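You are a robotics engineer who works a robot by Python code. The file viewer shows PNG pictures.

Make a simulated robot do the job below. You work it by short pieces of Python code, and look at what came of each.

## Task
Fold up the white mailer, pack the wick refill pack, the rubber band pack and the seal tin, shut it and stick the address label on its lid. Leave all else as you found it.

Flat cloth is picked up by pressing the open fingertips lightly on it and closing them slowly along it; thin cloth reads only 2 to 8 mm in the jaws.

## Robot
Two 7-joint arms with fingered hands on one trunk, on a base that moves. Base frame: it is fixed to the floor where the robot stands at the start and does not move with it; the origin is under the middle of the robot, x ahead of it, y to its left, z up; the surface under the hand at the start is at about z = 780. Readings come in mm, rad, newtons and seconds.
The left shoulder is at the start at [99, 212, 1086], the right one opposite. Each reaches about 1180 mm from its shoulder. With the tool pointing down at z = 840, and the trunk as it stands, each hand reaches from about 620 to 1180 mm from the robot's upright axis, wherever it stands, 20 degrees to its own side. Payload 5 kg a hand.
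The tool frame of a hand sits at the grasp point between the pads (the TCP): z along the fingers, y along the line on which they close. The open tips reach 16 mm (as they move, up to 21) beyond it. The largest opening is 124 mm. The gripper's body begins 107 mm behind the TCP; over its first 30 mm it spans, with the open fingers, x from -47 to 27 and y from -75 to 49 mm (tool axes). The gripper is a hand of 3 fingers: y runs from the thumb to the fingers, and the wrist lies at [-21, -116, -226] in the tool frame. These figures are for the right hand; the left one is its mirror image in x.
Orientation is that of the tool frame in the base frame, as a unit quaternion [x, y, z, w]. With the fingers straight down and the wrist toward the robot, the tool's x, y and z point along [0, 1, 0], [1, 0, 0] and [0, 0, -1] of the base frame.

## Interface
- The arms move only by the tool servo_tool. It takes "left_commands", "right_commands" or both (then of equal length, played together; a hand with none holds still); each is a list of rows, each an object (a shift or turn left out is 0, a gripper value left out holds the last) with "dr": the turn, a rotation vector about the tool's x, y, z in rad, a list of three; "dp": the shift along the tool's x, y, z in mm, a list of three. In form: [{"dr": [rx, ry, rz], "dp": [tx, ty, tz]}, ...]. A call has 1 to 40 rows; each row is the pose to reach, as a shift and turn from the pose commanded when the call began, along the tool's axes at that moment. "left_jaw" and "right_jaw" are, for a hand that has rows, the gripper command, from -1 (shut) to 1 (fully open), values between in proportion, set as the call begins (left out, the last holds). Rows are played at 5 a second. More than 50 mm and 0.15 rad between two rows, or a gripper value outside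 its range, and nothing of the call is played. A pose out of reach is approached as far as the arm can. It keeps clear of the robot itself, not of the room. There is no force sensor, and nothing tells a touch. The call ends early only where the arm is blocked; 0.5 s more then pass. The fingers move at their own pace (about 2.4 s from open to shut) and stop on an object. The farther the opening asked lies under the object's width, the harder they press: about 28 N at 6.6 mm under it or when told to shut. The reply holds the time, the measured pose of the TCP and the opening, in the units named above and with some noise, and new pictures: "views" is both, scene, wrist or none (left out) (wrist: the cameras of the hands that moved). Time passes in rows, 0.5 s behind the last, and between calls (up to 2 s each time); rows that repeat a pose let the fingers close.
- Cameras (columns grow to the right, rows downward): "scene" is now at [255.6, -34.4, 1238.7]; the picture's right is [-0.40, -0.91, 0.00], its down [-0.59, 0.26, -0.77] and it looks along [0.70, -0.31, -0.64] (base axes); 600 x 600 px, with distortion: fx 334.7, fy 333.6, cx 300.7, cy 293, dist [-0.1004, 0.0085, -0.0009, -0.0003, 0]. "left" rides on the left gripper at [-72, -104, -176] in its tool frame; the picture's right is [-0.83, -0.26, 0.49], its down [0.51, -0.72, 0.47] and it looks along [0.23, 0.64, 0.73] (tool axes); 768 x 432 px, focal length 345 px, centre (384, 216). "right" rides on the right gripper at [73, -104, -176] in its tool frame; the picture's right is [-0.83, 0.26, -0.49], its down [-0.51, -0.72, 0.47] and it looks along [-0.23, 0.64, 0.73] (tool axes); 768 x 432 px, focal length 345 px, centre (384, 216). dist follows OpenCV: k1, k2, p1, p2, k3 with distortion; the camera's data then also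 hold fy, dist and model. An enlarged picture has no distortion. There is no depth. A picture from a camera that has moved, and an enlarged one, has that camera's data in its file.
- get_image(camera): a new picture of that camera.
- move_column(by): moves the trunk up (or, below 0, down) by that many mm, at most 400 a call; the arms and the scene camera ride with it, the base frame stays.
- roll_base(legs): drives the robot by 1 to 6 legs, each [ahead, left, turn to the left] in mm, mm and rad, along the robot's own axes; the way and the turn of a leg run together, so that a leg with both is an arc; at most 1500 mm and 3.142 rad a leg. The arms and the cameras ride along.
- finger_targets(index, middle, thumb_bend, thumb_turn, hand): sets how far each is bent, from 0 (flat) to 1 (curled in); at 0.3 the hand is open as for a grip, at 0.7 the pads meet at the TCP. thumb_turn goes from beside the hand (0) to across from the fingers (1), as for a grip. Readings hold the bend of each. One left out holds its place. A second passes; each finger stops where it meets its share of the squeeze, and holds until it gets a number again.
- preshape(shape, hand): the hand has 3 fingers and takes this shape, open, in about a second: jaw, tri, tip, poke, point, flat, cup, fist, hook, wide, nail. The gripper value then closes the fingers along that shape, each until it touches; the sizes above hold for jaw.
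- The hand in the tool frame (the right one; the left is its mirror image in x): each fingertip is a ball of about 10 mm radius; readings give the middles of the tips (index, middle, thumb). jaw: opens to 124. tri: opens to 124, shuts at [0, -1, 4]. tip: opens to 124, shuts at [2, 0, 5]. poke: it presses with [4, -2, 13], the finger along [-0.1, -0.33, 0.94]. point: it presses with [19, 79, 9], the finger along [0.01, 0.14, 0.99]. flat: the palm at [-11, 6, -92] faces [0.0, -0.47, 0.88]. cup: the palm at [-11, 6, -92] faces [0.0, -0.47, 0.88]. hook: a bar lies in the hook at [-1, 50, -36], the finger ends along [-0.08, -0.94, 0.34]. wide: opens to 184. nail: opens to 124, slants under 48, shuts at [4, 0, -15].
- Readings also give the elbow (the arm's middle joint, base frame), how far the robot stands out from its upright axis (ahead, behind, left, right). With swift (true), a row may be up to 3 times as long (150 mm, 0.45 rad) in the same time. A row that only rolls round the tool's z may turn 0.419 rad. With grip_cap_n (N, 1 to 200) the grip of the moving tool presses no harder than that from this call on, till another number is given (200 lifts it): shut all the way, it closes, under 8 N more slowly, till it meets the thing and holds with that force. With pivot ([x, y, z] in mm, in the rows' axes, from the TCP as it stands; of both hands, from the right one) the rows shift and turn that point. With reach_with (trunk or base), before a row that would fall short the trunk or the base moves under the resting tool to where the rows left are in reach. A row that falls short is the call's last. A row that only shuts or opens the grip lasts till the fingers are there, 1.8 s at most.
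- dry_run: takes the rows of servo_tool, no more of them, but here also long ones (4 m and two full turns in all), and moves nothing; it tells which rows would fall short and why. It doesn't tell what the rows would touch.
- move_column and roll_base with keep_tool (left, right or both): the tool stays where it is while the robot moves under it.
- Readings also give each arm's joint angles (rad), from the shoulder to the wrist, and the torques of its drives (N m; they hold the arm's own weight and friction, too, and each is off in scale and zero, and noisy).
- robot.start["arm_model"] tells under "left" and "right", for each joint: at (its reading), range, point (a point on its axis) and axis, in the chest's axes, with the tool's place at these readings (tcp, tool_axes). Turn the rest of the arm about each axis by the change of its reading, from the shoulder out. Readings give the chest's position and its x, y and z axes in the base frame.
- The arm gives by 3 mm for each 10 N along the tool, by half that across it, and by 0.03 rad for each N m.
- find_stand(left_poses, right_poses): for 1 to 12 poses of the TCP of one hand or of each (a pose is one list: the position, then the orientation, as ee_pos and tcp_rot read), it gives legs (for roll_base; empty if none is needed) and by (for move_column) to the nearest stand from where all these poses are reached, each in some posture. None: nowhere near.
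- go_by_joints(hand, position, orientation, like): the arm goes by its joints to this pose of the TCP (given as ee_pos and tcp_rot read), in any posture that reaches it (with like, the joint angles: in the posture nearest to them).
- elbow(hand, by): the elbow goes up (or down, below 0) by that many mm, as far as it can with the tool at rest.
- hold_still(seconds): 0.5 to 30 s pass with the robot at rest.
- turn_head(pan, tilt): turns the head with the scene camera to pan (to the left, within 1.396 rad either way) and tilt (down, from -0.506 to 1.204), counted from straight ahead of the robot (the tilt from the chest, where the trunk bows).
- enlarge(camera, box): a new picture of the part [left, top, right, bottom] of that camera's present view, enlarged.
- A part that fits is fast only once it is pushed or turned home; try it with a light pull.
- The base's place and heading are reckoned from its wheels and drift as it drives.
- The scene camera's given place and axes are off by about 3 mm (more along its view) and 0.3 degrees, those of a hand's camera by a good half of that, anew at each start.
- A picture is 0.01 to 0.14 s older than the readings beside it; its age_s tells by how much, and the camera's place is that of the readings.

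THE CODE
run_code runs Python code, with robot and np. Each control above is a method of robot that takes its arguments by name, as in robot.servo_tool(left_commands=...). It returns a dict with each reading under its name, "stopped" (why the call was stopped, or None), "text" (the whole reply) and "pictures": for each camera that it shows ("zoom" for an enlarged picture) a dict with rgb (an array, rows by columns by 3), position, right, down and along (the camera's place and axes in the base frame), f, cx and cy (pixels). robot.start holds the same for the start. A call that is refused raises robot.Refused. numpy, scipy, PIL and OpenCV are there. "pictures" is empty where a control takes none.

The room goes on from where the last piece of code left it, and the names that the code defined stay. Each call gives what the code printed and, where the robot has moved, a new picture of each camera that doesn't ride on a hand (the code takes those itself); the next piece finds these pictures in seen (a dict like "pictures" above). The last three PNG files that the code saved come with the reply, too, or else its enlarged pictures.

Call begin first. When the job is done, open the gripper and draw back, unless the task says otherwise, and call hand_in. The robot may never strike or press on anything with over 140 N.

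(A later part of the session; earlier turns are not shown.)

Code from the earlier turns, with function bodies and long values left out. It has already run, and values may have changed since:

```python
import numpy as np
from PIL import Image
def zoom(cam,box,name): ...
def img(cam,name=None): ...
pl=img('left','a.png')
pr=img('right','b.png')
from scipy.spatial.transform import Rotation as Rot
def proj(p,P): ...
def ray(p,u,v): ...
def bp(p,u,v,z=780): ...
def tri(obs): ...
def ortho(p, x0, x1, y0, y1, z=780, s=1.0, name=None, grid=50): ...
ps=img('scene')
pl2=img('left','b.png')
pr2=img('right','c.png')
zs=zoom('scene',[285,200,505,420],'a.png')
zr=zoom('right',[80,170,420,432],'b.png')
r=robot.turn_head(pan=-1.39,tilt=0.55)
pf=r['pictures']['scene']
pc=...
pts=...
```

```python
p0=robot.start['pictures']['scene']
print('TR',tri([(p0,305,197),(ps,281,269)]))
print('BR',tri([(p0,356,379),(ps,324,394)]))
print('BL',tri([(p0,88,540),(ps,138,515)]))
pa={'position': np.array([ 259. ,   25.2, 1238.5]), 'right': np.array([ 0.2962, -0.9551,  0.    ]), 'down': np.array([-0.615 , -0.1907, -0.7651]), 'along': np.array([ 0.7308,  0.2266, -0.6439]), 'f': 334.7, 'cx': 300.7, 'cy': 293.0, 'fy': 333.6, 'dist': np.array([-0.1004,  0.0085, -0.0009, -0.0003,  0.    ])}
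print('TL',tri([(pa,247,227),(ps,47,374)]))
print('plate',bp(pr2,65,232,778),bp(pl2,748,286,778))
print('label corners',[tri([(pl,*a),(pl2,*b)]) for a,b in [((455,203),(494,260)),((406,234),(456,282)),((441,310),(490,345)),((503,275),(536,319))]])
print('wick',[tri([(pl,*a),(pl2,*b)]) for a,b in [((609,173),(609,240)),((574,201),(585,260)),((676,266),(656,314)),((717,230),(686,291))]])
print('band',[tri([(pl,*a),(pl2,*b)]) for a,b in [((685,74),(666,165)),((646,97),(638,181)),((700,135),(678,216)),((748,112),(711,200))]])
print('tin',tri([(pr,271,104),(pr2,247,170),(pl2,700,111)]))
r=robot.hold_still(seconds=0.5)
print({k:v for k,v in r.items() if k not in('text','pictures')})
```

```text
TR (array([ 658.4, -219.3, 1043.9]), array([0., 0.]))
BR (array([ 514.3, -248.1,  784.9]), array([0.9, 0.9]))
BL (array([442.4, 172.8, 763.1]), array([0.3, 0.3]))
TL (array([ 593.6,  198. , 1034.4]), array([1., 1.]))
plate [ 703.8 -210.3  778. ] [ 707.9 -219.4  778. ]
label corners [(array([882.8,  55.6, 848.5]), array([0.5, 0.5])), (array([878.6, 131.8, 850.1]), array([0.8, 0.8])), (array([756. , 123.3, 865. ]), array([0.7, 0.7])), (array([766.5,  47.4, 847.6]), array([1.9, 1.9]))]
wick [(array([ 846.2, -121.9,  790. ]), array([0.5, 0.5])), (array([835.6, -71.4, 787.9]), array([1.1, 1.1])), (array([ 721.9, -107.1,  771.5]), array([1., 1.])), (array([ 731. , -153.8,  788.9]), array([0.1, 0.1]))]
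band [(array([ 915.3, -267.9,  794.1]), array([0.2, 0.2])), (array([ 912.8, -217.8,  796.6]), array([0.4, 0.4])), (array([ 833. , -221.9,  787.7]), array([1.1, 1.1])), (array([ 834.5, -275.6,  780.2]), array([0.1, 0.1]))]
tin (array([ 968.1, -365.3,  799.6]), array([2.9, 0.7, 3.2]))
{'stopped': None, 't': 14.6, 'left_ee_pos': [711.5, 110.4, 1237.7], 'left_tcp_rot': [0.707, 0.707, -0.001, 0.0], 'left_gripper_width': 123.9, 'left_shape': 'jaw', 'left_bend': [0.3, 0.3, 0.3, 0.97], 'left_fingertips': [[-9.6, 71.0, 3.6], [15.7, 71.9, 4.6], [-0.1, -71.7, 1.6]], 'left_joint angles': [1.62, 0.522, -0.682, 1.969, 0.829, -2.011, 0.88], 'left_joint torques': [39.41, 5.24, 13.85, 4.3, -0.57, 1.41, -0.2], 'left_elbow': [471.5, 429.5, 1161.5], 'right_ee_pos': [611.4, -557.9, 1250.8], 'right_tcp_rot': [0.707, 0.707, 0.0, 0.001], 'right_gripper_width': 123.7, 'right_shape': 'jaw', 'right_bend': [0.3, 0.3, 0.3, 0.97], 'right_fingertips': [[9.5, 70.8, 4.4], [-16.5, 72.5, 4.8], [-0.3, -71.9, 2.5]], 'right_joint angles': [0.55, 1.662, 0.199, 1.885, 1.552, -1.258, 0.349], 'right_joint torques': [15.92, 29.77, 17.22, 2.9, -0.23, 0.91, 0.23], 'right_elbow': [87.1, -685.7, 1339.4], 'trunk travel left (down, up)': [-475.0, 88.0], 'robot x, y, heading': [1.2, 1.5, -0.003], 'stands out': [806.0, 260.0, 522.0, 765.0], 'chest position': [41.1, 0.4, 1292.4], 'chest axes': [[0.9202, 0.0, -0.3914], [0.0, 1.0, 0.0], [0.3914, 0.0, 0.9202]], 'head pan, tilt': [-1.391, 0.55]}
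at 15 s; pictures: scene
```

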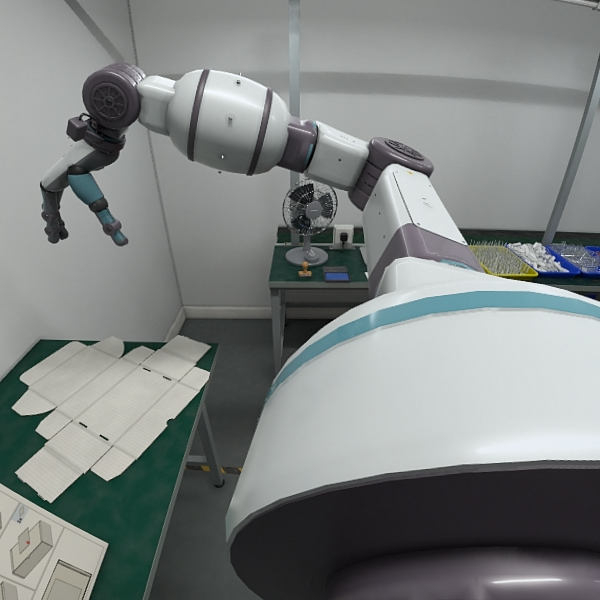

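```python
from scipy.optimize import least_squares
from scipy.spatial.transform import Slerp
AM=robot.start['arm_model']
S=dict(r)  # latest readings
def upd(r):
    for k,v in r.items():
        if k not in('text','pictures'): S[k]=v
    return r
def fk_chest(h,q):
    m=AM[h]; R=np.eye(3); t=np.zeros(3); pts=[]
    for i in range(7):
        p=np.array(m['point'][i]); a=np.array(m['axis'][i]); a=a/np.linalg.norm(a)
        pts.append(R@p+t)
        Ri=Rot.from_rotvec(a*(q[i]-m['at'][i])).as_matrix()
        t=R@(p-Ri@p)+t; R=R@Ri
    return np.array(pts),R@np.array(m['tcp'])+t,R@np.array(m['tool_axes']).T
def chest(): return np.array(S['chest position']),np.array(S['chest axes']).T
def fk(h,q,ch=None):
    c,C=ch or chest(); pts,t,R=fk_chest(h,q)
    return pts@C.T+c,C@t+c,C@R
for h in('left','right'):
    pts,t,R=fk(h,S[h+'_joint angles']); print(pts,t,S[h+'_ee_pos'],S[h+'_elbow'])
def ik(h,p,R,q0=None,ch=None,w=3.0,elb=None):
    q0=np.array(S[h+'_joint angles'] if q0 is None else q0); rg=np.array(AM[h]['range'])
    q0=np.clip(q0,rg[:,0]+1e-3,rg[:,1]-1e-3)
    def f(q):
        pts,t,Rq=fk(h,q,ch)
        e=[t-p,300*Rot.from_matrix(Rq@R.T).as_rotvec(),w*(q-q0)]
        if elb is not None: e.append([0.05*(pts[3][2]-elb)])
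        return np.concatenate(e)
    s=least_squares(f,q0,bounds=(rg[:,0],rg[:,1]))
    return s.x,np.linalg.norm(s.fun[:6])
CARD=np.array([[442,173,778],[514,-248,778],[658,-219,1042],[594,198,1040]],float)
uu,vv=np.meshgrid(np.linspace(0,1,30),np.linspace(0,1,20))
CARDP=((1-uu)*(1-vv))[...,None]*CARD[0]+(uu*(1-vv))[...,None]*CARD[1]+(uu*vv)[...,None]*CARD[2]+((1-uu)*vv)[...,None]*CARD[3]
CARDP=CARDP.reshape(-1,3)
def body_spheres(h,q,ch=None):
    pts,t,R=fk(h,q,ch); sx=1 if h=='right' else -1
    sp=[]
    for a in np.linspace(0,1,6): sp.append((pts[2]*(1-a)+pts[3]*a,65,'upper'))
    for a,rr in zip(np.linspace(0,1,9),[60,55,50,55,75,80,70,55,55]): sp.append((pts[3]*(1-a)+pts[5]*a,rr,'fore'))
    sp.append((pts[6],55,'wrist'))
    for l,rr,n in [([-15,-70,-170],45,'hand'),([-10,-15,-120],50,'palm'),([73,-104,-176],30,'cam'),([-3,45,-75],35,'fing'),([0,-55,-60],22,'thumb')]:
        l=np.array(l,float)*[sx,1,1]; sp.append((t+R@l,rr,n))
    return sp
def clear(h,q,ch=None):
    sp=body_spheres(h,q,ch)
    dc=min((np.min(np.linalg.norm(CARDP-c,axis=1))-rr,n) for c,rr,n in sp)
    dz=min((c[2]-rr-778,n) for c,rr,n in sp)
    return (round(dc[0]),dc[1]),(round(dz[0]),dz[1])
def Rz(d): return Rot.from_euler('z',d,degrees=True).as_matrix()
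def Ry(d): return Rot.from_euler('y',d,degrees=True).as_matrix()
def Rx(d): return Rot.from_euler('x',d,degrees=True).as_matrix()
RD=np.array([[0,1,0],[1,0,0],[0,0,-1]],float).T
def chest_at(x,y,hd,cz=1292):
    a=(cz-1098)/194; cx=83-42*a; pit=36.2-13.2*a
    return np.array([x,y,0])+Rz(hd)@np.array([cx,0,cz]),Rz(hd)@Ry(pit)
for st in [(0,-400,-14),(-50,-560,0),(-100,-700,10),(-30,-700,10)]:
  for cz in (1100,1200,1300):
    ch=chest_at(*st,cz)
    out=[]
    for h,p,yaw in [('left',[680,-530,790],st[2]),('left',[680,-450,790],st[2]-45),('right',[620,-660,790],st[2]),('right',[620,-700,790],st[2]+60)]:
        q,e=ik(h,np.array(p),Rz(yaw)@RD,ch=ch,w=1)
        out.append((h[0],round(e),clear(h,q,ch)[0]))
    print(st,cz,out)
```

```text
[[  59.5  128.3 1284.6]
 [  59.5  212.1 1284.6]
 [ 176.2  283.7 1241.6]
 [ 468.8  431.  1163.5]
 [ 532.4  341.5 1259.4]
 [ 593.6  132.2 1465.8]
 [ 626.7  132.2 1421.9]] [ 709.4  110.8 1240.4] [711.5, 110.4, 1237.7] [471.5, 429.5, 1161.5]
[[  59.5 -127.6 1284.6]
 [  59.5 -211.3 1284.6]
 [  57.6 -354.2 1297.5]
 [  86.8 -687.1 1339.8]
 [ 223.8 -675.1 1388.4]
 [ 493.7 -577.5 1476.8]
 [ 526.9 -577.5 1433. ]] [ 610.2 -556.6 1251.7] [611.4, -557.9, 1250.8] [87.1, -685.7, 1339.4]
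(0, -400, -14) 1100 [('l', 0, (-52, 'upper')), ('l', 0, (-58, 'fore')), ('r', 0, (309, 'cam')), ('r', 0, (406, 'fing'))]
(0, -400, -14) 1200 [('l', 0, (1, 'upper')), ('l', 0, (-29, 'fore')), ('r', 0, (309, 'cam')), ('r', 0, (406, 'fing'))]
(0, -400, -14) 1300 [('l', 0, (46, 'fore')), ('l', 0, (-11, 'fore')), ('r', 0, (309, 'cam')), ('r', 0, (406, 'fing'))]
(-50, -560, 0) 1100 [('l', 0, (46, 'upper')), ('l', 0, (4, 'fore')), ('r', 0, (334, 'cam')), ('r', 0, (397, 'fing'))]
(-50, -560, 0) 1200 [('l', 0, (89, 'fore')), ('l', 0, (29, 'fore')), ('r', 0, (334, 'cam')), ('r', 0, (397, 'fing'))]
(-50, -560, 0) 1300 [('l', 0, (123, 'fore')), ('l', 0, (45, 'fore')), ('r', 0, (334, 'cam')), ('r', 0, (397, 'fing'))]
(-100, -700, 10) 1100 [('l', 0, (130, 'fore')), ('l', 0, (59, 'fore')), ('r', 0, (355, 'cam')), ('r', 0, (392, 'fing'))]
(-100, -700, 10) 1200 [('l', 0, (160, 'fore')), ('l', 0, (76, 'fore')), ('r', 0, (355, 'cam')), ('r', 0, (392, 'fing'))]
(-100, -700, 10) 1300 [('l', 0, (185, 'fore')), ('l', 0, (92, 'fore')), ('r', 0, (355, 'cam')), ('r', 0, (392, 'fing'))]
(-30, -700, 10) 1100 [('l', 0, (107, 'fore')), ('l', 0, (46, 'fore')), ('r', 0, (355, 'cam')), ('r', 0, (392, 'fing'))]
(-30, -700, 10) 1200 [('l', 0, (138, 'fore')), ('l', 0, (67, 'fore')), ('r', 0, (355, 'cam')), ('r', 0, (392, 'fing'))]
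(-30, -700, 10) 1300 [('l', 0, (169, 'fore')), ('l', 0, (83, 'fore')), ('r', 0, (355, 'cam')), ('r', 0, (392, 'fing'))]
at 15 s; pictures: none, as the robot has not moved
```

```python
r=upd(robot.elbow(hand='left',by=100)); print(r['stopped'],r['left_elbow'],r['left_joint angles'])
r=upd(robot.roll_base(legs=[[-60,-100,0],[0,0,-0.6]])); print(r['text'])
r=upd(robot.turn_head(pan=-0.9,tilt=0.8))
pf=r['pictures']['scene']
ortho(pf,-1000,1000,-2000,0,z=0,s=0.4,name='c.png',grid=200)
```

```text
None [450.0, 492.0, 1249.1] [1.829, 0.682, -0.986, 1.967, 1.031, -1.805, 1.04]
t: 18.7
left_ee_pos: [585.6, -412.0, 1239.1]
left_tcp_rot: [0.885, 0.466, 0.001, -0.002]
left_gripper_width: 123.9
left_shape: jaw
left_bend: [0.3, 0.3, 0.3, 0.97]
left_fingertips: [[-9.6, 71.0, 3.6], [15.7, 71.9, 4.6], [-0.1, -71.7, 1.6]]
left_joint angles: [1.829, 0.681, -0.983, 1.967, 1.033, -1.806, 1.04]
left_joint torques: [38.03, 6.33, 16.93, 1.7, -0.93, 1.11, -0.1]
left_elbow: [584.7, 48.6, 1247.4]
right_ee_pos: [125.4, -905.7, 1250.5]
right_tcp_rot: [0.885, 0.466, 0.003, 0.002]
right_gripper_width: 123.7
right_shape: jaw
right_bend: [0.3, 0.3, 0.3, 0.97]
right_fingertips: [[9.5, 70.8, 4.4], [-16.5, 72.5, 4.8], [-0.3, -71.9, 2.5]]
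right_joint angles: [0.55, 1.656, 0.195, 1.885, 1.548, -1.258, 0.349]
right_joint torques: [16.18, 31.59, 17.35, 3.55, -0.22, 1.24, -0.02]
right_elbow: [-377.3, -716.5, 1335.3]
trunk travel left (down, up): [-475.0, 88.0]
robot x, y, heading: [-62.2, -103.5, -0.598]
stands out: [805.0, 260.0, 580.0, 766.0]
chest position: [-28.6, -122.6, 1293.8]
chest axes: [[0.7599, -0.5211, -0.3886], [0.5658, 0.8245, 0.0009], [0.3199, -0.2205, 0.9214]]
head pan, tilt: [-1.391, 0.55]
at 20 s; pictures: scene, c.png
```

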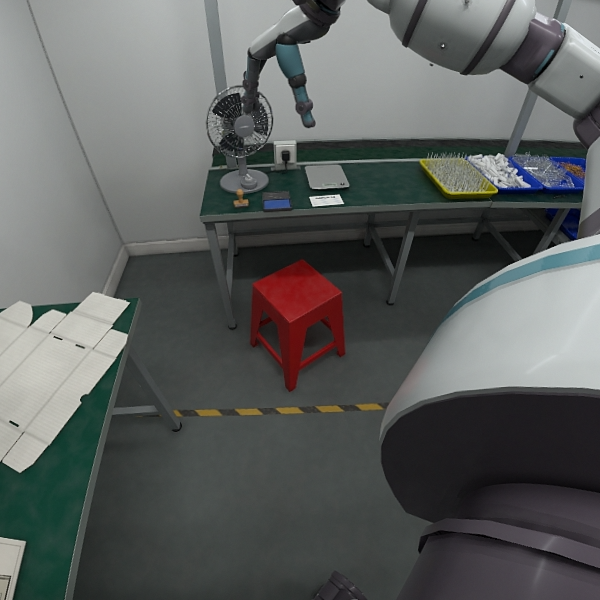

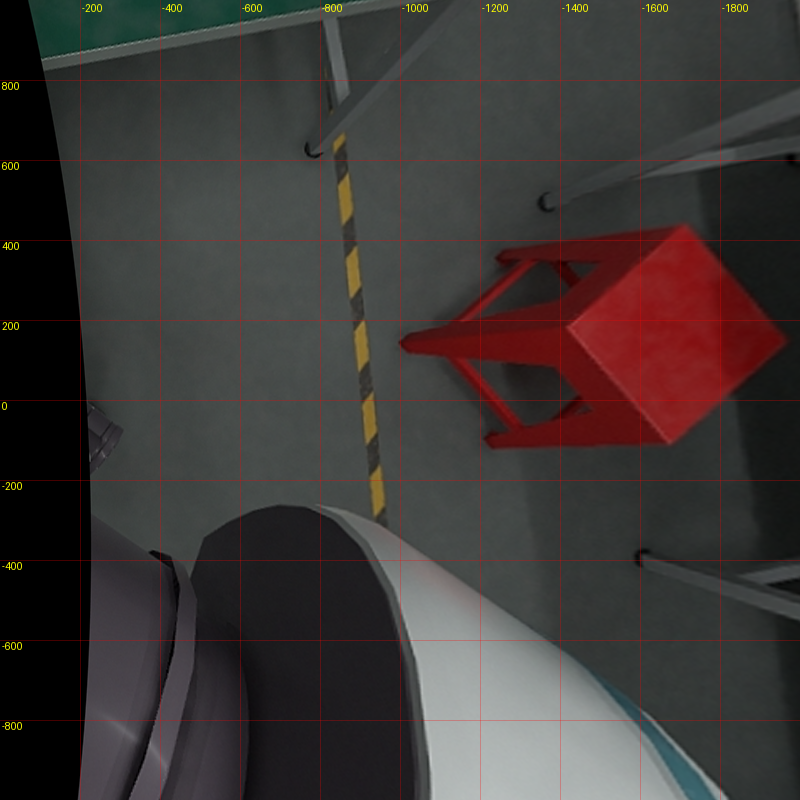

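```python
CMD={}
def meas(h): return np.array(S[h+'_ee_pos'],float),Rot.from_quat(S[h+'_tcp_rot']).as_matrix()
def sync(hs=('left','right')):
    for h in hs: CMD[h]=meas(h)
def interp(p0,R0,p1,R1,step,rstep):
    rv=Rot.from_matrix(R0.T@R1).as_rotvec()
    n=max(1,int(np.ceil(max(np.linalg.norm(p1-p0)/step,np.linalg.norm(rv)/rstep)-1e-6)))
    return [(p0+(p1-p0)*k/n,R0@Rot.from_rotvec(rv*k/n).as_matrix()) for k in range(1,n+1)]
def dense(h,wps,step,rstep):
    p,R=CMD[h]; out=[]
    for w in wps:
        if isinstance(w,tuple): p1,R1=np.array(w[0],float),w[1]
        else: p1,R1=np.array(w,float),R
        out+=interp(p,R,p1,R1,step,rstep); p,R=p1,R1
    return out
def torows(h,seq):
    p0,R0=CMD[h]
    return [{'dp':[float(x) for x in R0.T@(p-p0)],'dr':[float(x) for x in Rot.from_matrix(R0.T@R).as_rotvec()]} for p,R in seq]
def play(seqs,verbose=True,**kw):
    n=max(len(s) for s in seqs.values())
    seqs={h:list(s)+[s[-1]]*(n-len(s)) for h,s in seqs.items()}
    i=0
    while i<n:
        j=min(n,i+40)
        # keep total turn within a call moderate
        for h,s in seqs.items():
            for k in range(i,j):
                if Rot.from_matrix(CMD[h][1].T@s[k][1]).magnitude()>2.5: j=max(i+1,k); break
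        args={h+'_commands':torows(h,s[i:j]) for h,s in seqs.items()}
        r=upd(robot.servo_tool(**args,**kw))
        if r['stopped']:
            print('STOPPED',r['stopped']); print(r['text'][:400]); sync(seqs.keys()); raise RuntimeError('stopped')
        for h,s in seqs.items(): CMD[h]=s[j-1]
        i=j
    if verbose:
        for h in seqs: rep(h)
    return r
def rep(h):
    p,R=meas(h); e=Rot.from_matrix(R@CMD[h][1].T).as_rotvec()
    print(h,'pos',p,'err',p-CMD[h][0],'rerr',np.round(e*1000),'w',S[h+'_gripper_width'],'clr',clear(h,S[h+'_joint angles']),'q',np.round(S[h+'_joint angles'],2).tolist())
def mv(h,*wps,step=30,rstep=0.12,jaw=None,**kw):
    if jaw is not None: kw[h+'_jaw']=jaw
    return play({h:dense(h,wps,step,rstep)},**kw)
def mv2(L,R,step=30,rstep=0.12,**kw):
    return play({'left':dense('left',L,step,rstep),'right':dense('right',R,step,rstep)},**kw)
def dry(h,*wps):
    seq=[]; R=CMD[h][1]
    for w in wps:
        if isinstance(w,tuple): R=w[1]; seq.append((np.array(w[0],float),R))
        else: seq.append((np.array(w,float),R))
    r=robot.dry_run(**{h+'_commands':torows(h,seq)}); print(r['text'])
r=upd(robot.roll_base(legs=[[0,0,0.6]])); print(r['robot x, y, heading'])
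upd(robot.hold_still(seconds=0.5)); sync()
print(CMD)
mv('right',([600,-400,1240],RD))
```

```text
[-63.0, -100.5, 0.005]
{'left': (array([ 647.7,   12.2, 1238.6]), array([[-0.,  1., -0.],
       [ 1.,  0., -0.],
       [-0., -0., -1.]])), 'right': (array([ 551. , -655.6, 1249.8]), array([[ 0.,  1.,  0.],
       [ 1.,  0.,  0.],
       [ 0.,  0., -1.]]))}
right pos [ 597.7 -400.9 1239.6] err [-2.3 -0.9 -0.4] rerr [3. 3. 3.] w 123.8 clr ((295, 'fing'), (499, 'thumb')) q [0.04, 2.23, 0.47, 2.08, 1.6, -0.87, 0.97]
at 25 s; pictures: scene
```

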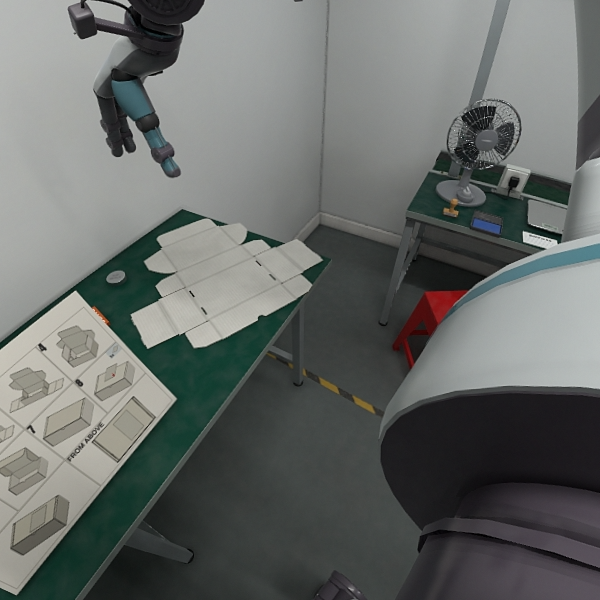

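```python
def drive(x,y,hd,**kw):
    x0,y0,h0=S['robot x, y, heading']
    d=Rz(np.degrees(-h0))@np.array([x-x0,y-y0,0]); dh=np.radians(hd)-h0
    legs=[]
    if np.linalg.norm(d)>3: legs.append([float(d[0]),float(d[1]),0])
    if abs(dh)>0.005: legs.append([0,0,float(dh)])
    r=upd(robot.roll_base(legs=legs,**kw)); print('drive',r['stopped'],r['robot x, y, heading'])
    upd(robot.hold_still(seconds=0.7)); sync()
    return r
drive(-80,-640,5)
r=upd(robot.turn_head(pan=0,tilt=0.75)); print(r['text'])
```

```text
drive None [-79.5, -654.4, 0.079]
t: 33.8
left_ee_pos: [622.9, -486.5, 1238.6]
left_tcp_rot: [0.678, 0.735, 0.0, -0.001]
left_gripper_width: 123.9
left_shape: jaw
left_bend: [0.3, 0.3, 0.3, 0.97]
left_fingertips: [[-9.6, 71.0, 3.6], [15.7, 71.9, 4.6], [-0.1, -71.7, 1.6]]
left_joint angles: [1.827, 0.682, -0.983, 1.969, 1.033, -1.805, 1.04]
left_joint torques: [38.45, 4.19, 16.59, 1.51, -0.8, 1.27, -0.12]
left_elbow: [329.8, -129.5, 1249.8]
right_ee_pos: [605.5, -900.9, 1240.4]
right_tcp_rot: [0.678, 0.735, 0.001, -0.003]
right_gripper_width: 123.8
right_shape: jaw
right_bend: [0.3, 0.3, 0.3, 0.97]
right_fingertips: [[9.5, 70.8, 4.4], [-16.5, 72.5, 4.8], [-0.3, -71.9, 2.5]]
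right_joint angles: [0.045, 2.225, 0.469, 2.08, 1.597, -0.867, 0.965]
right_joint torques: [22.6, 16.51, 13.41, -3.24, -0.66, 0.73, -0.1]
right_elbow: [164.7, -1214.5, 1559.7]
trunk travel left (down, up): [-475.0, 88.0]
robot x, y, heading: [-79.6, -654.5, 0.079]
stands out: [806.0, 260.0, 582.0, 679.0]
chest position: [-33.5, -650.9, 1293.3]
chest axes: [[0.9181, 0.0757, -0.3891], [-0.0822, 0.9966, 0.0], [0.3878, 0.032, 0.9212]]
head pan, tilt: [0.002, 0.75]
at 34 s; pictures: scene
```

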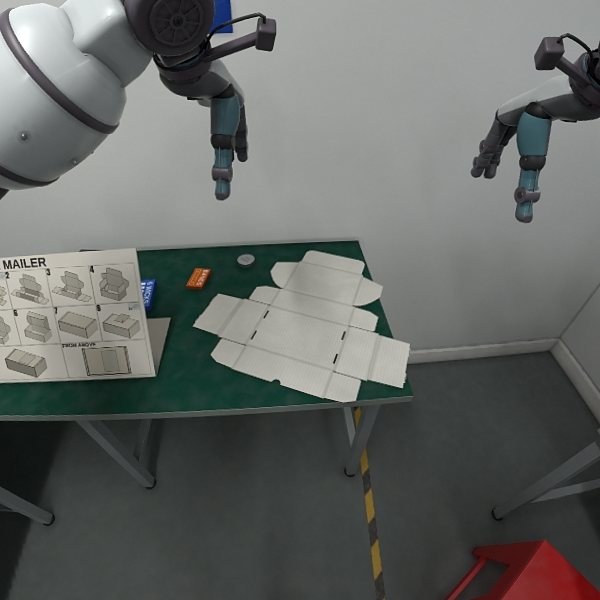

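```python
def zoomat(cam,P,half,name=None,p=None):
    p=p or img(cam)
    u,v=proj(p,P); H,W=p['rgb'].shape[:2]
    hw=half; hh=half*H/W
    u=min(max(u,hw),W-hw); v=min(max(v,hh),H-hh)
    r=robot.enlarge(camera=cam,box=[int(u-hw),int(v-hh),int(u+hw),int(v+hh)])
    z=r['pictures']['zoom']
    if name: Image.fromarray(z['rgb']).save(name)
    return z
def tile(ims,name,cols=3,scale=1.0):
    ims=[Image.fromarray(i['rgb']) if isinstance(i,dict) else i for i in ims]
    ims=[i.resize((int(i.width*scale),int(i.height*scale)),Image.LANCZOS) if scale!=1 else i for i in ims]
    w=max(i.width for i in ims);h=max(i.height for i in ims); rows=(len(ims)+cols-1)//cols
    T=Image.new('RGB',(w*min(cols,len(ims)),h*rows))
    for k,i in enumerate(ims): T.paste(i,((k%cols)*w,(k//cols)*h))
    T.save(name)
mv('right',([620,-780,1050],Rz(80)@RD))
def shape(h,s):
    r=upd(robot.preshape(shape=s,hand=h)); return r
def grip(h,j,n=1,**kw):
    return play({h:[CMD[h]]*n},verbose=False,**{h+'_jaw':j},**kw)
def hinfo(h): print(S[h+'_shape'],S[h+'_gripper_width'],S[h+'_bend'],S[h+'_fingertips'])
ims=[]
c=CMD['right'][0]+[0,0,50]
ims.append(zoomat('scene',c,90)); hinfo('right')
shape('right','nail'); ims.append(zoomat('scene',c,90)); hinfo('right')
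for j in (-0.3,-0.7,-1):
    grip('right',j,3); ims.append(zoomat('scene',c,90)); hinfo('right')
shape('right','point'); ims.append(zoomat('scene',c,90)); hinfo('right')
shape('right','poke'); ims.append(zoomat('scene',c,90)); hinfo('right')
shape('right','flat'); ims.append(zoomat('scene',c,90)); hinfo('right')
shape('right','hook'); ims.append(zoomat('scene',c,90)); hinfo('right')
tile(ims,'a.png',3,0.8)
```

```text
right pos [ 621.2 -779.6 1048.6] err [ 1.2  0.4 -1.4] rerr [ 4. -0.  2.] w 123.8 clr ((489, 'fing'), (309, 'thumb')) q [-0.73, 2.22, 0.96, 1.82, 2.23, -0.74, -0.79]
jaw 123.8 [0.3, 0.3, 0.3, 0.97] [[9.5, 70.8, 4.4], [-16.5, 72.5, 4.8], [-0.3, -71.9, 2.5]]
nail 116.3 [0.31, 0.9, 0.3, 0.97] [[0.6, 70.7, 2.4], [-13.4, -4.1, -50.0], [-0.3, -71.9, 2.5]]
nail 43.6 [0.67, 0.93, 0.47, 1.0] [[4.1, 30.8, -14.2], [-13.0, -5.0, -56.4], [2.5, -32.3, -17.5]]
nail 17.5 [0.72, 0.93, 0.5, 1.0] [[4.6, 18.4, -13.0], [-13.3, -4.0, -58.1], [3.2, -19.7, -16.6]]
nail 0.2 [0.76, 0.95, 0.55, 1.0] [[6.8, 4.4, -14.8], [-13.1, -6.1, -60.3], [2.0, -8.4, -16.8]]
point 0.2 [0.26, 0.99, 1.0, 0.61] [[18.8, 82.4, -2.3], [-13.8, -9.3, -66.8], [25.6, 39.7, -32.7]]
poke 0.2 [0.67, 0.89, 1.0, 0.91] [[2.6, 8.0, 5.8], [-13.5, -4.3, -50.2], [15.6, 0.1, -45.1]]
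flat 0.2 [0.02, 0.02, 0.33, 0.16] [[13.6, 114.2, -23.4], [-14.8, 127.8, -20.1], [54.8, 66.9, -57.5]]
hook 40.3 [0.58, 0.47, 0.76, 0.12] [[12.4, 43.9, -20.3], [-15.0, 51.1, -9.5], [61.1, 60.8, -53.2]]
at 51 s; pictures: scene, a.png
```

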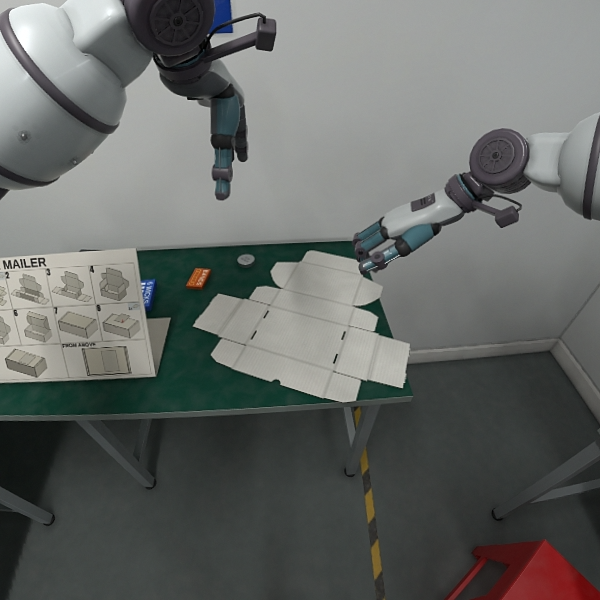

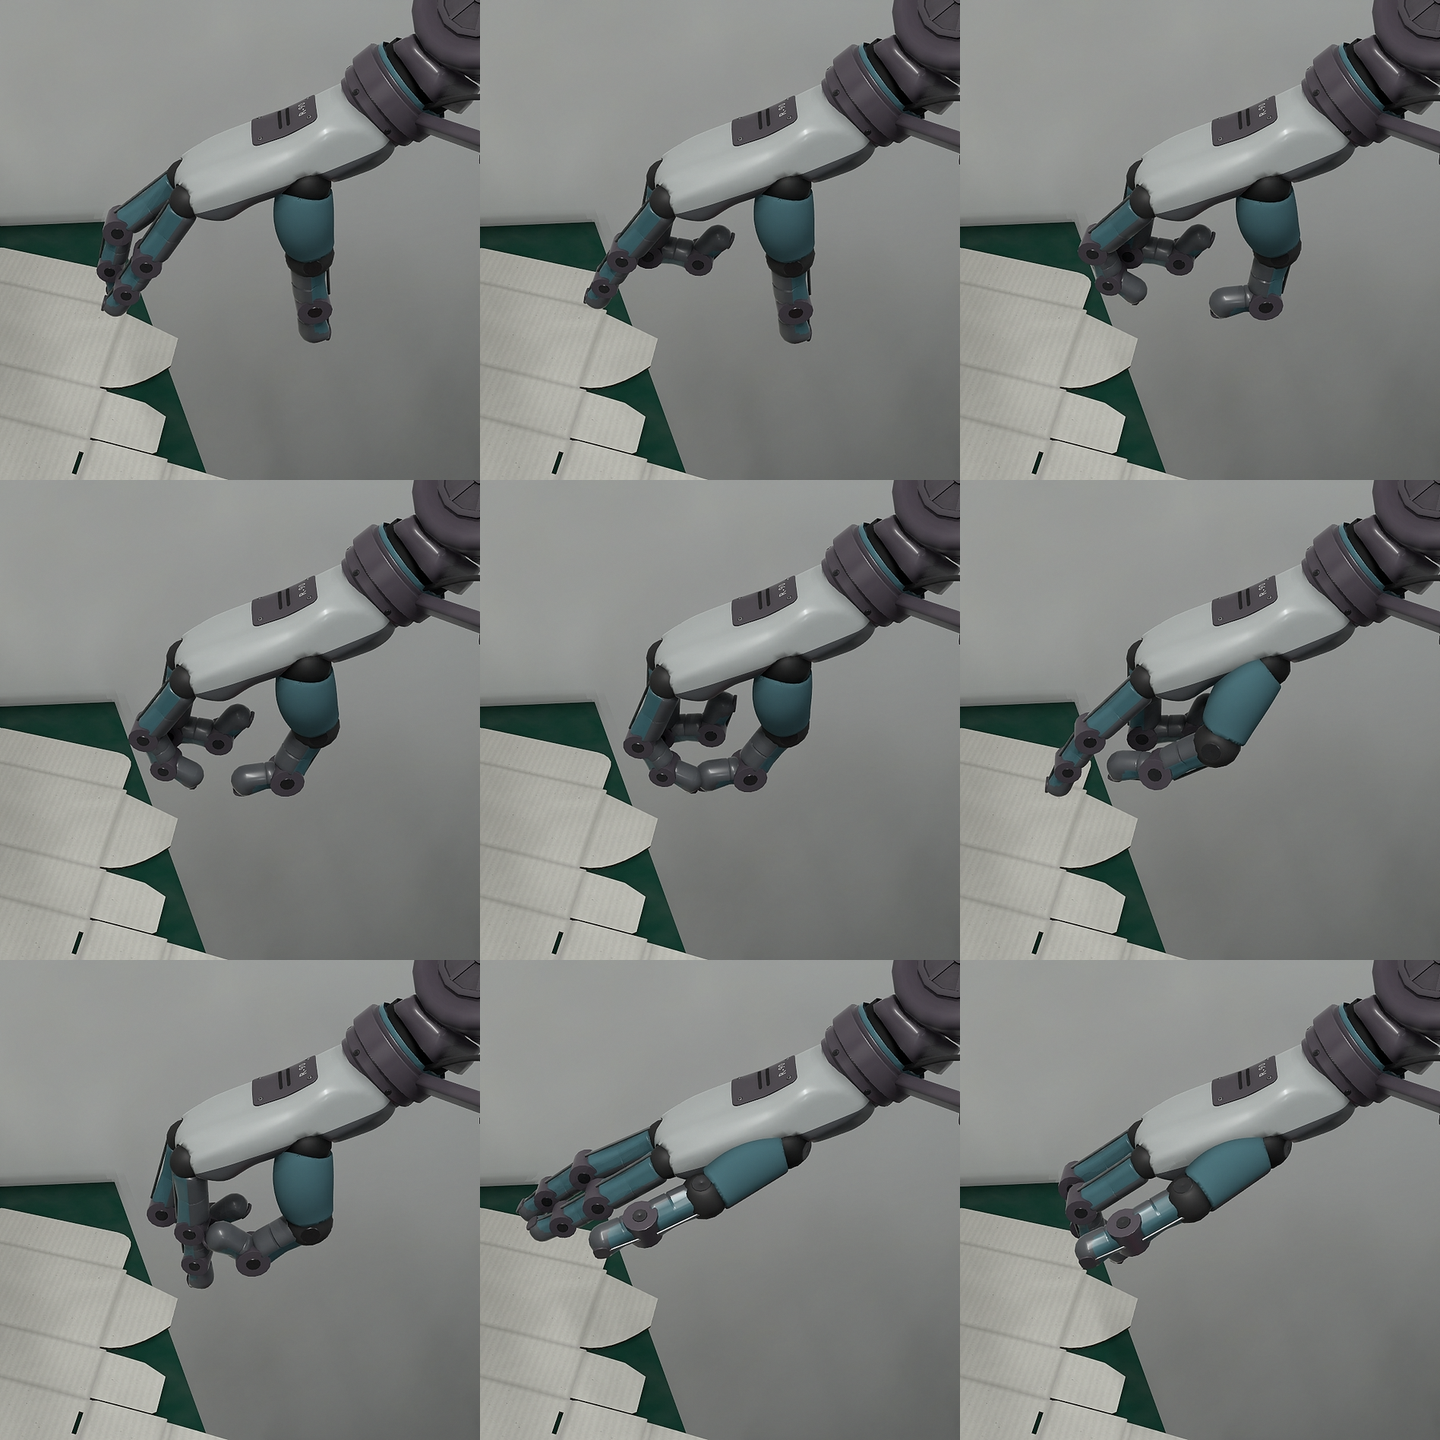

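```python
ims=[]
shape('right','nail'); grip('right',-0.3,5); hinfo('right')
c=CMD['right'][0]+[0,0,20]
ims.append(zoomat('scene',c,40))
ims.append(zoomat('right',c,110))
shape('right','jaw'); grip('right',-0.7,8); hinfo('right')
ims.append(zoomat('scene',c,40))
ims.append(zoomat('right',c,110))
tile(ims,'a.png',2)
ims=[]
for j in (0.5,0,-0.5,-0.9):
    grip('right',j,6); hinfo('right')
shape('right','jaw')
def ft(h,**kw): return upd(robot.finger_targets(hand=h,**kw))
for b in (0,0.15,0.3,0.5,0.7,0.85,1.0):
    ft('right',index=b,middle=b,thumb_bend=0.0,thumb_turn=1.0); hinfo('right')
    if b in (0,0.5,1.0): ims.append(zoomat('scene',c+[0,0,30],90))
ft('right',index=0.1,middle=0.1)
for b in (0.15,0.3,0.5,0.7,0.85,1.0):
    ft('right',thumb_bend=b,thumb_turn=1.0); hinfo('right')
    if b in (0.5,0.7,1.0): ims.append(zoomat('scene',c+[0,0,30],90))
tile(ims,'b.png',3,0.7)
```

```text
nail 44.3 [0.66, 0.93, 0.47, 1.0] [[2.6, 32.3, -15.1], [-13.3, -4.4, -56.9], [2.4, -33.2, -16.6]]
jaw 17.7 [0.64, 0.64, 0.64, 1.0] [[8.0, 18.9, 4.9], [-16.7, 19.0, 5.0], [-0.1, -20.0, 3.8]]
jaw 93.4 [0.4, 0.4, 0.4, 0.99] [[8.2, 56.1, 4.6], [-16.1, 55.7, 5.2], [-0.6, -56.1, 4.3]]
jaw 61.0 [0.5, 0.5, 0.51, 1.0] [[8.3, 40.5, 4.4], [-15.2, 41.3, 5.6], [-0.5, -41.7, 2.8]]
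jaw 31.8 [0.6, 0.61, 0.6, 1.0] [[7.7, 25.2, 5.0], [-16.4, 24.7, 3.8], [0.4, -27.4, 3.1]]
jaw 5.2 [0.67, 0.68, 0.68, 1.0] [[6.8, 13.0, 5.9], [-14.9, 12.7, 5.5], [0.3, -14.4, 3.7]]
fingers 184.6 [0.12, 0.13, 0.0, 0.98] [[13.7, 102.5, -14.2], [-14.5, 109.0, -10.0], [2.6, -96.2, -8.4]]
fingers 176.7 [0.15, 0.15, 0.04, 0.98] [[12.2, 94.5, -7.2], [-16.2, 103.2, -3.0], [2.8, -97.1, -9.2]]
fingers 153.5 [0.31, 0.3, 0.0, 0.98] [[9.0, 71.8, 4.4], [-14.9, 72.2, 5.5], [2.8, -97.1, -9.2]]
fingers 133.7 [0.42, 0.5, 0.0, 0.98] [[8.2, 51.1, 7.2], [-15.5, 39.7, 4.2], [2.8, -97.1, -9.2]]
fingers 94.7 [0.67, 0.7, 0.0, 0.98] [[7.6, 12.6, 6.7], [-16.1, 9.9, 5.0], [2.8, -97.1, -9.2]]
fingers 73.2 [0.77, 0.81, 0.0, 0.98] [[8.5, -8.9, -7.0], [-14.0, -13.7, -20.1], [2.8, -97.1, -9.2]]
fingers 63.4 [0.84, 0.92, 0.0, 0.98] [[7.4, -21.2, -29.6], [-13.7, -21.9, -50.9], [2.8, -97.1, -9.2]]
fingers 162.6 [0.21, 0.3, 0.21, 0.96] [[11.8, 90.9, -8.1], [-14.1, 72.1, 3.1], [1.0, -85.7, -3.4]]
fingers 164.1 [0.1, 0.13, 0.33, 0.99] [[14.5, 104.8, -16.0], [-15.4, 109.6, -6.9], [0.8, -72.2, 1.6]]
fingers 155.9 [0.1, 0.1, 0.15, 1.0] [[14.3, 106.2, -16.8], [-15.1, 112.7, -8.6], [-2.1, -64.8, 3.2]]
fingers 124.3 [0.1, 0.1, 0.18, 1.0] [[14.3, 106.2, -16.8], [-15.1, 112.7, -8.6], [-2.6, -30.6, 7.4]]
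fingers 100.8 [0.1, 0.1, 0.91, 1.0] [[14.3, 106.2, -16.8], [-15.1, 112.7, -8.6], [0.7, -7.5, 4.1]]
fingers 58.6 [0.1, 0.1, 1.0, 0.75] [[14.3, 106.2, -16.8], [-15.1, 112.7, -8.6], [13.7, 32.2, -21.1]]
at 88 s; pictures: scene, a.png, b.png
```

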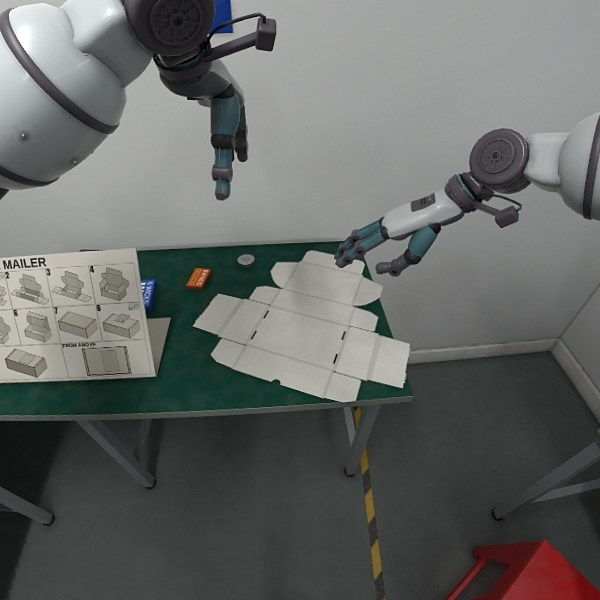

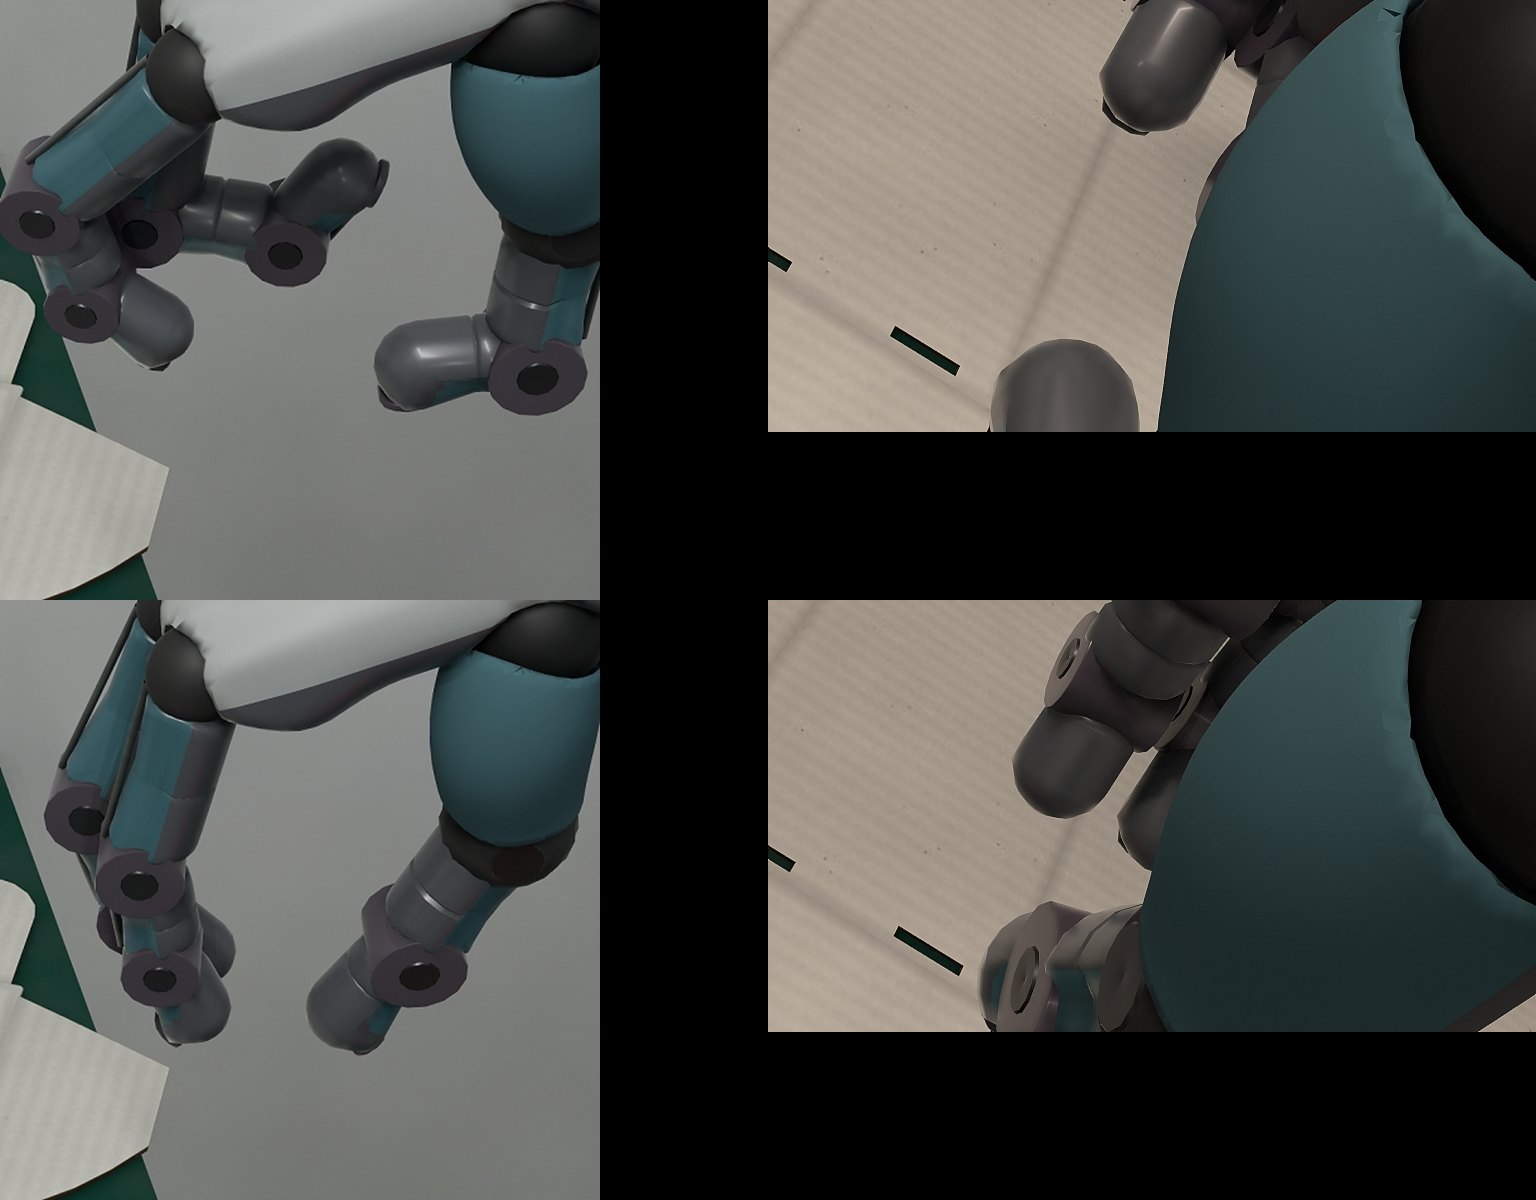

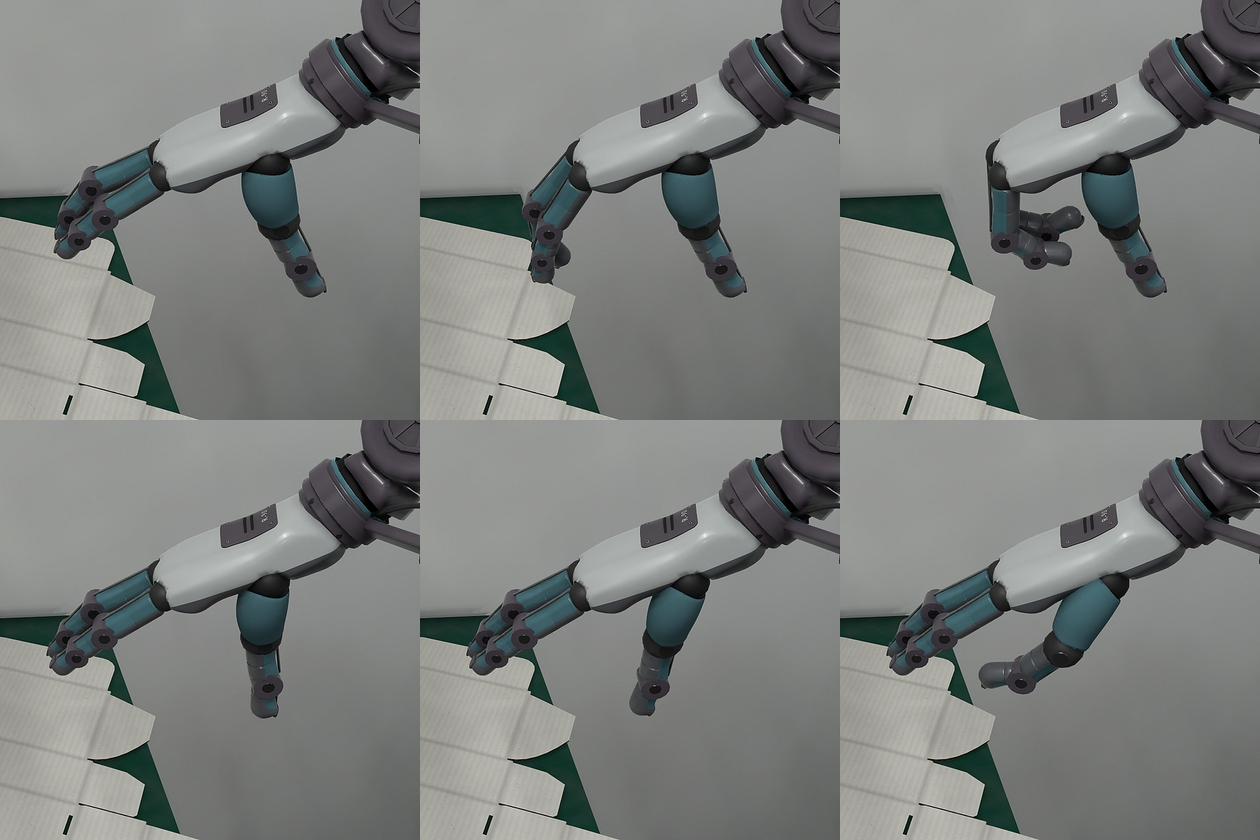

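```python
shape('right','jaw'); grip('right',1,3)
mv('right',([600,-900,900],Rz(70)@RD))
zs=zoom('scene',[185,225,425,465],'a.png')
pr=img('right','b.png')
ortho(zs,450,1150,-950,-250,z=778,s=1.3,name='c.png',grid=50)
```

```text
right pos [ 600.1 -899.3  899.8] err [ 0.1  0.7 -0.2] rerr [-3. -4. -1.] w 123.0 clr ((594, 'fing'), (160, 'thumb')) q [-0.87, 2.04, 0.83, 1.83, 2.12, -0.56, -0.85]
at 92 s; pictures: scene, a.png, b.png, c.png
```

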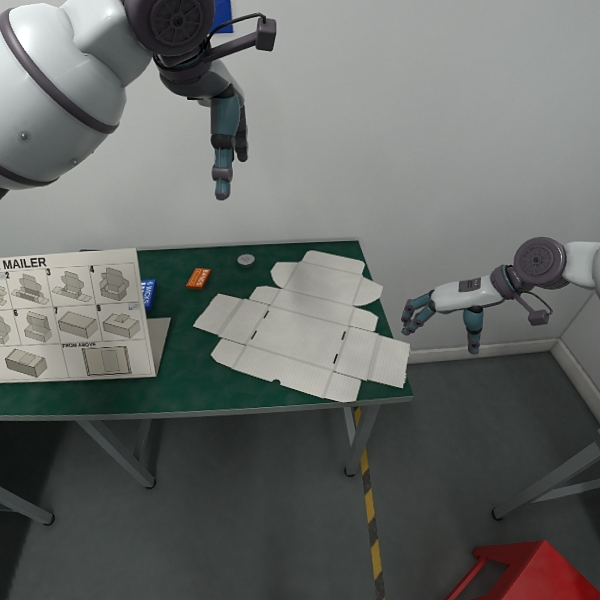

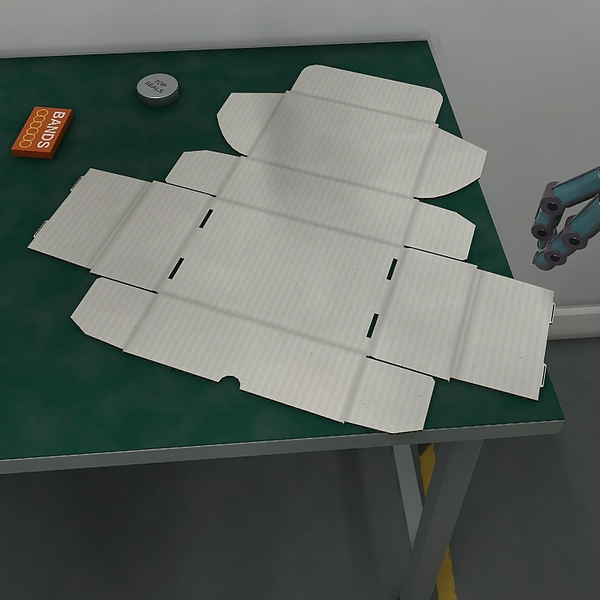

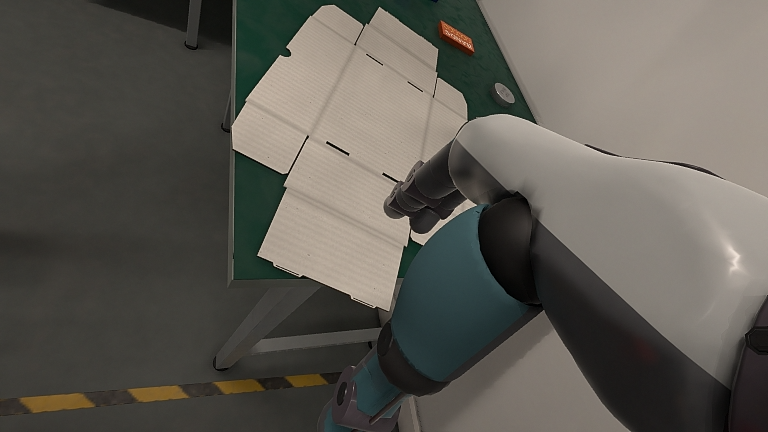

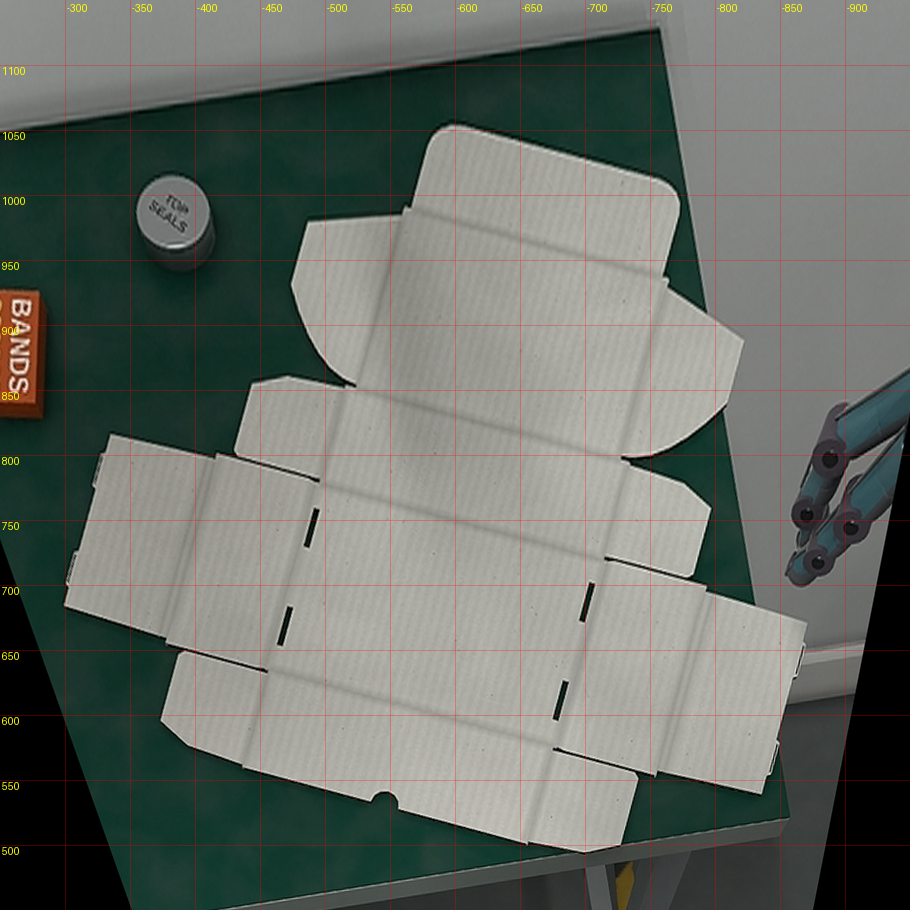

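```python
zr=zoom('right',[220,130,480,320],'a.png')
zr2=zoom('right',[220,0,480,170],'b.png')
zs2=zoom('scene',[300,300,420,420],'c.png')
```

```text
at 92 s; pictures: a.png, b.png, c.png
```

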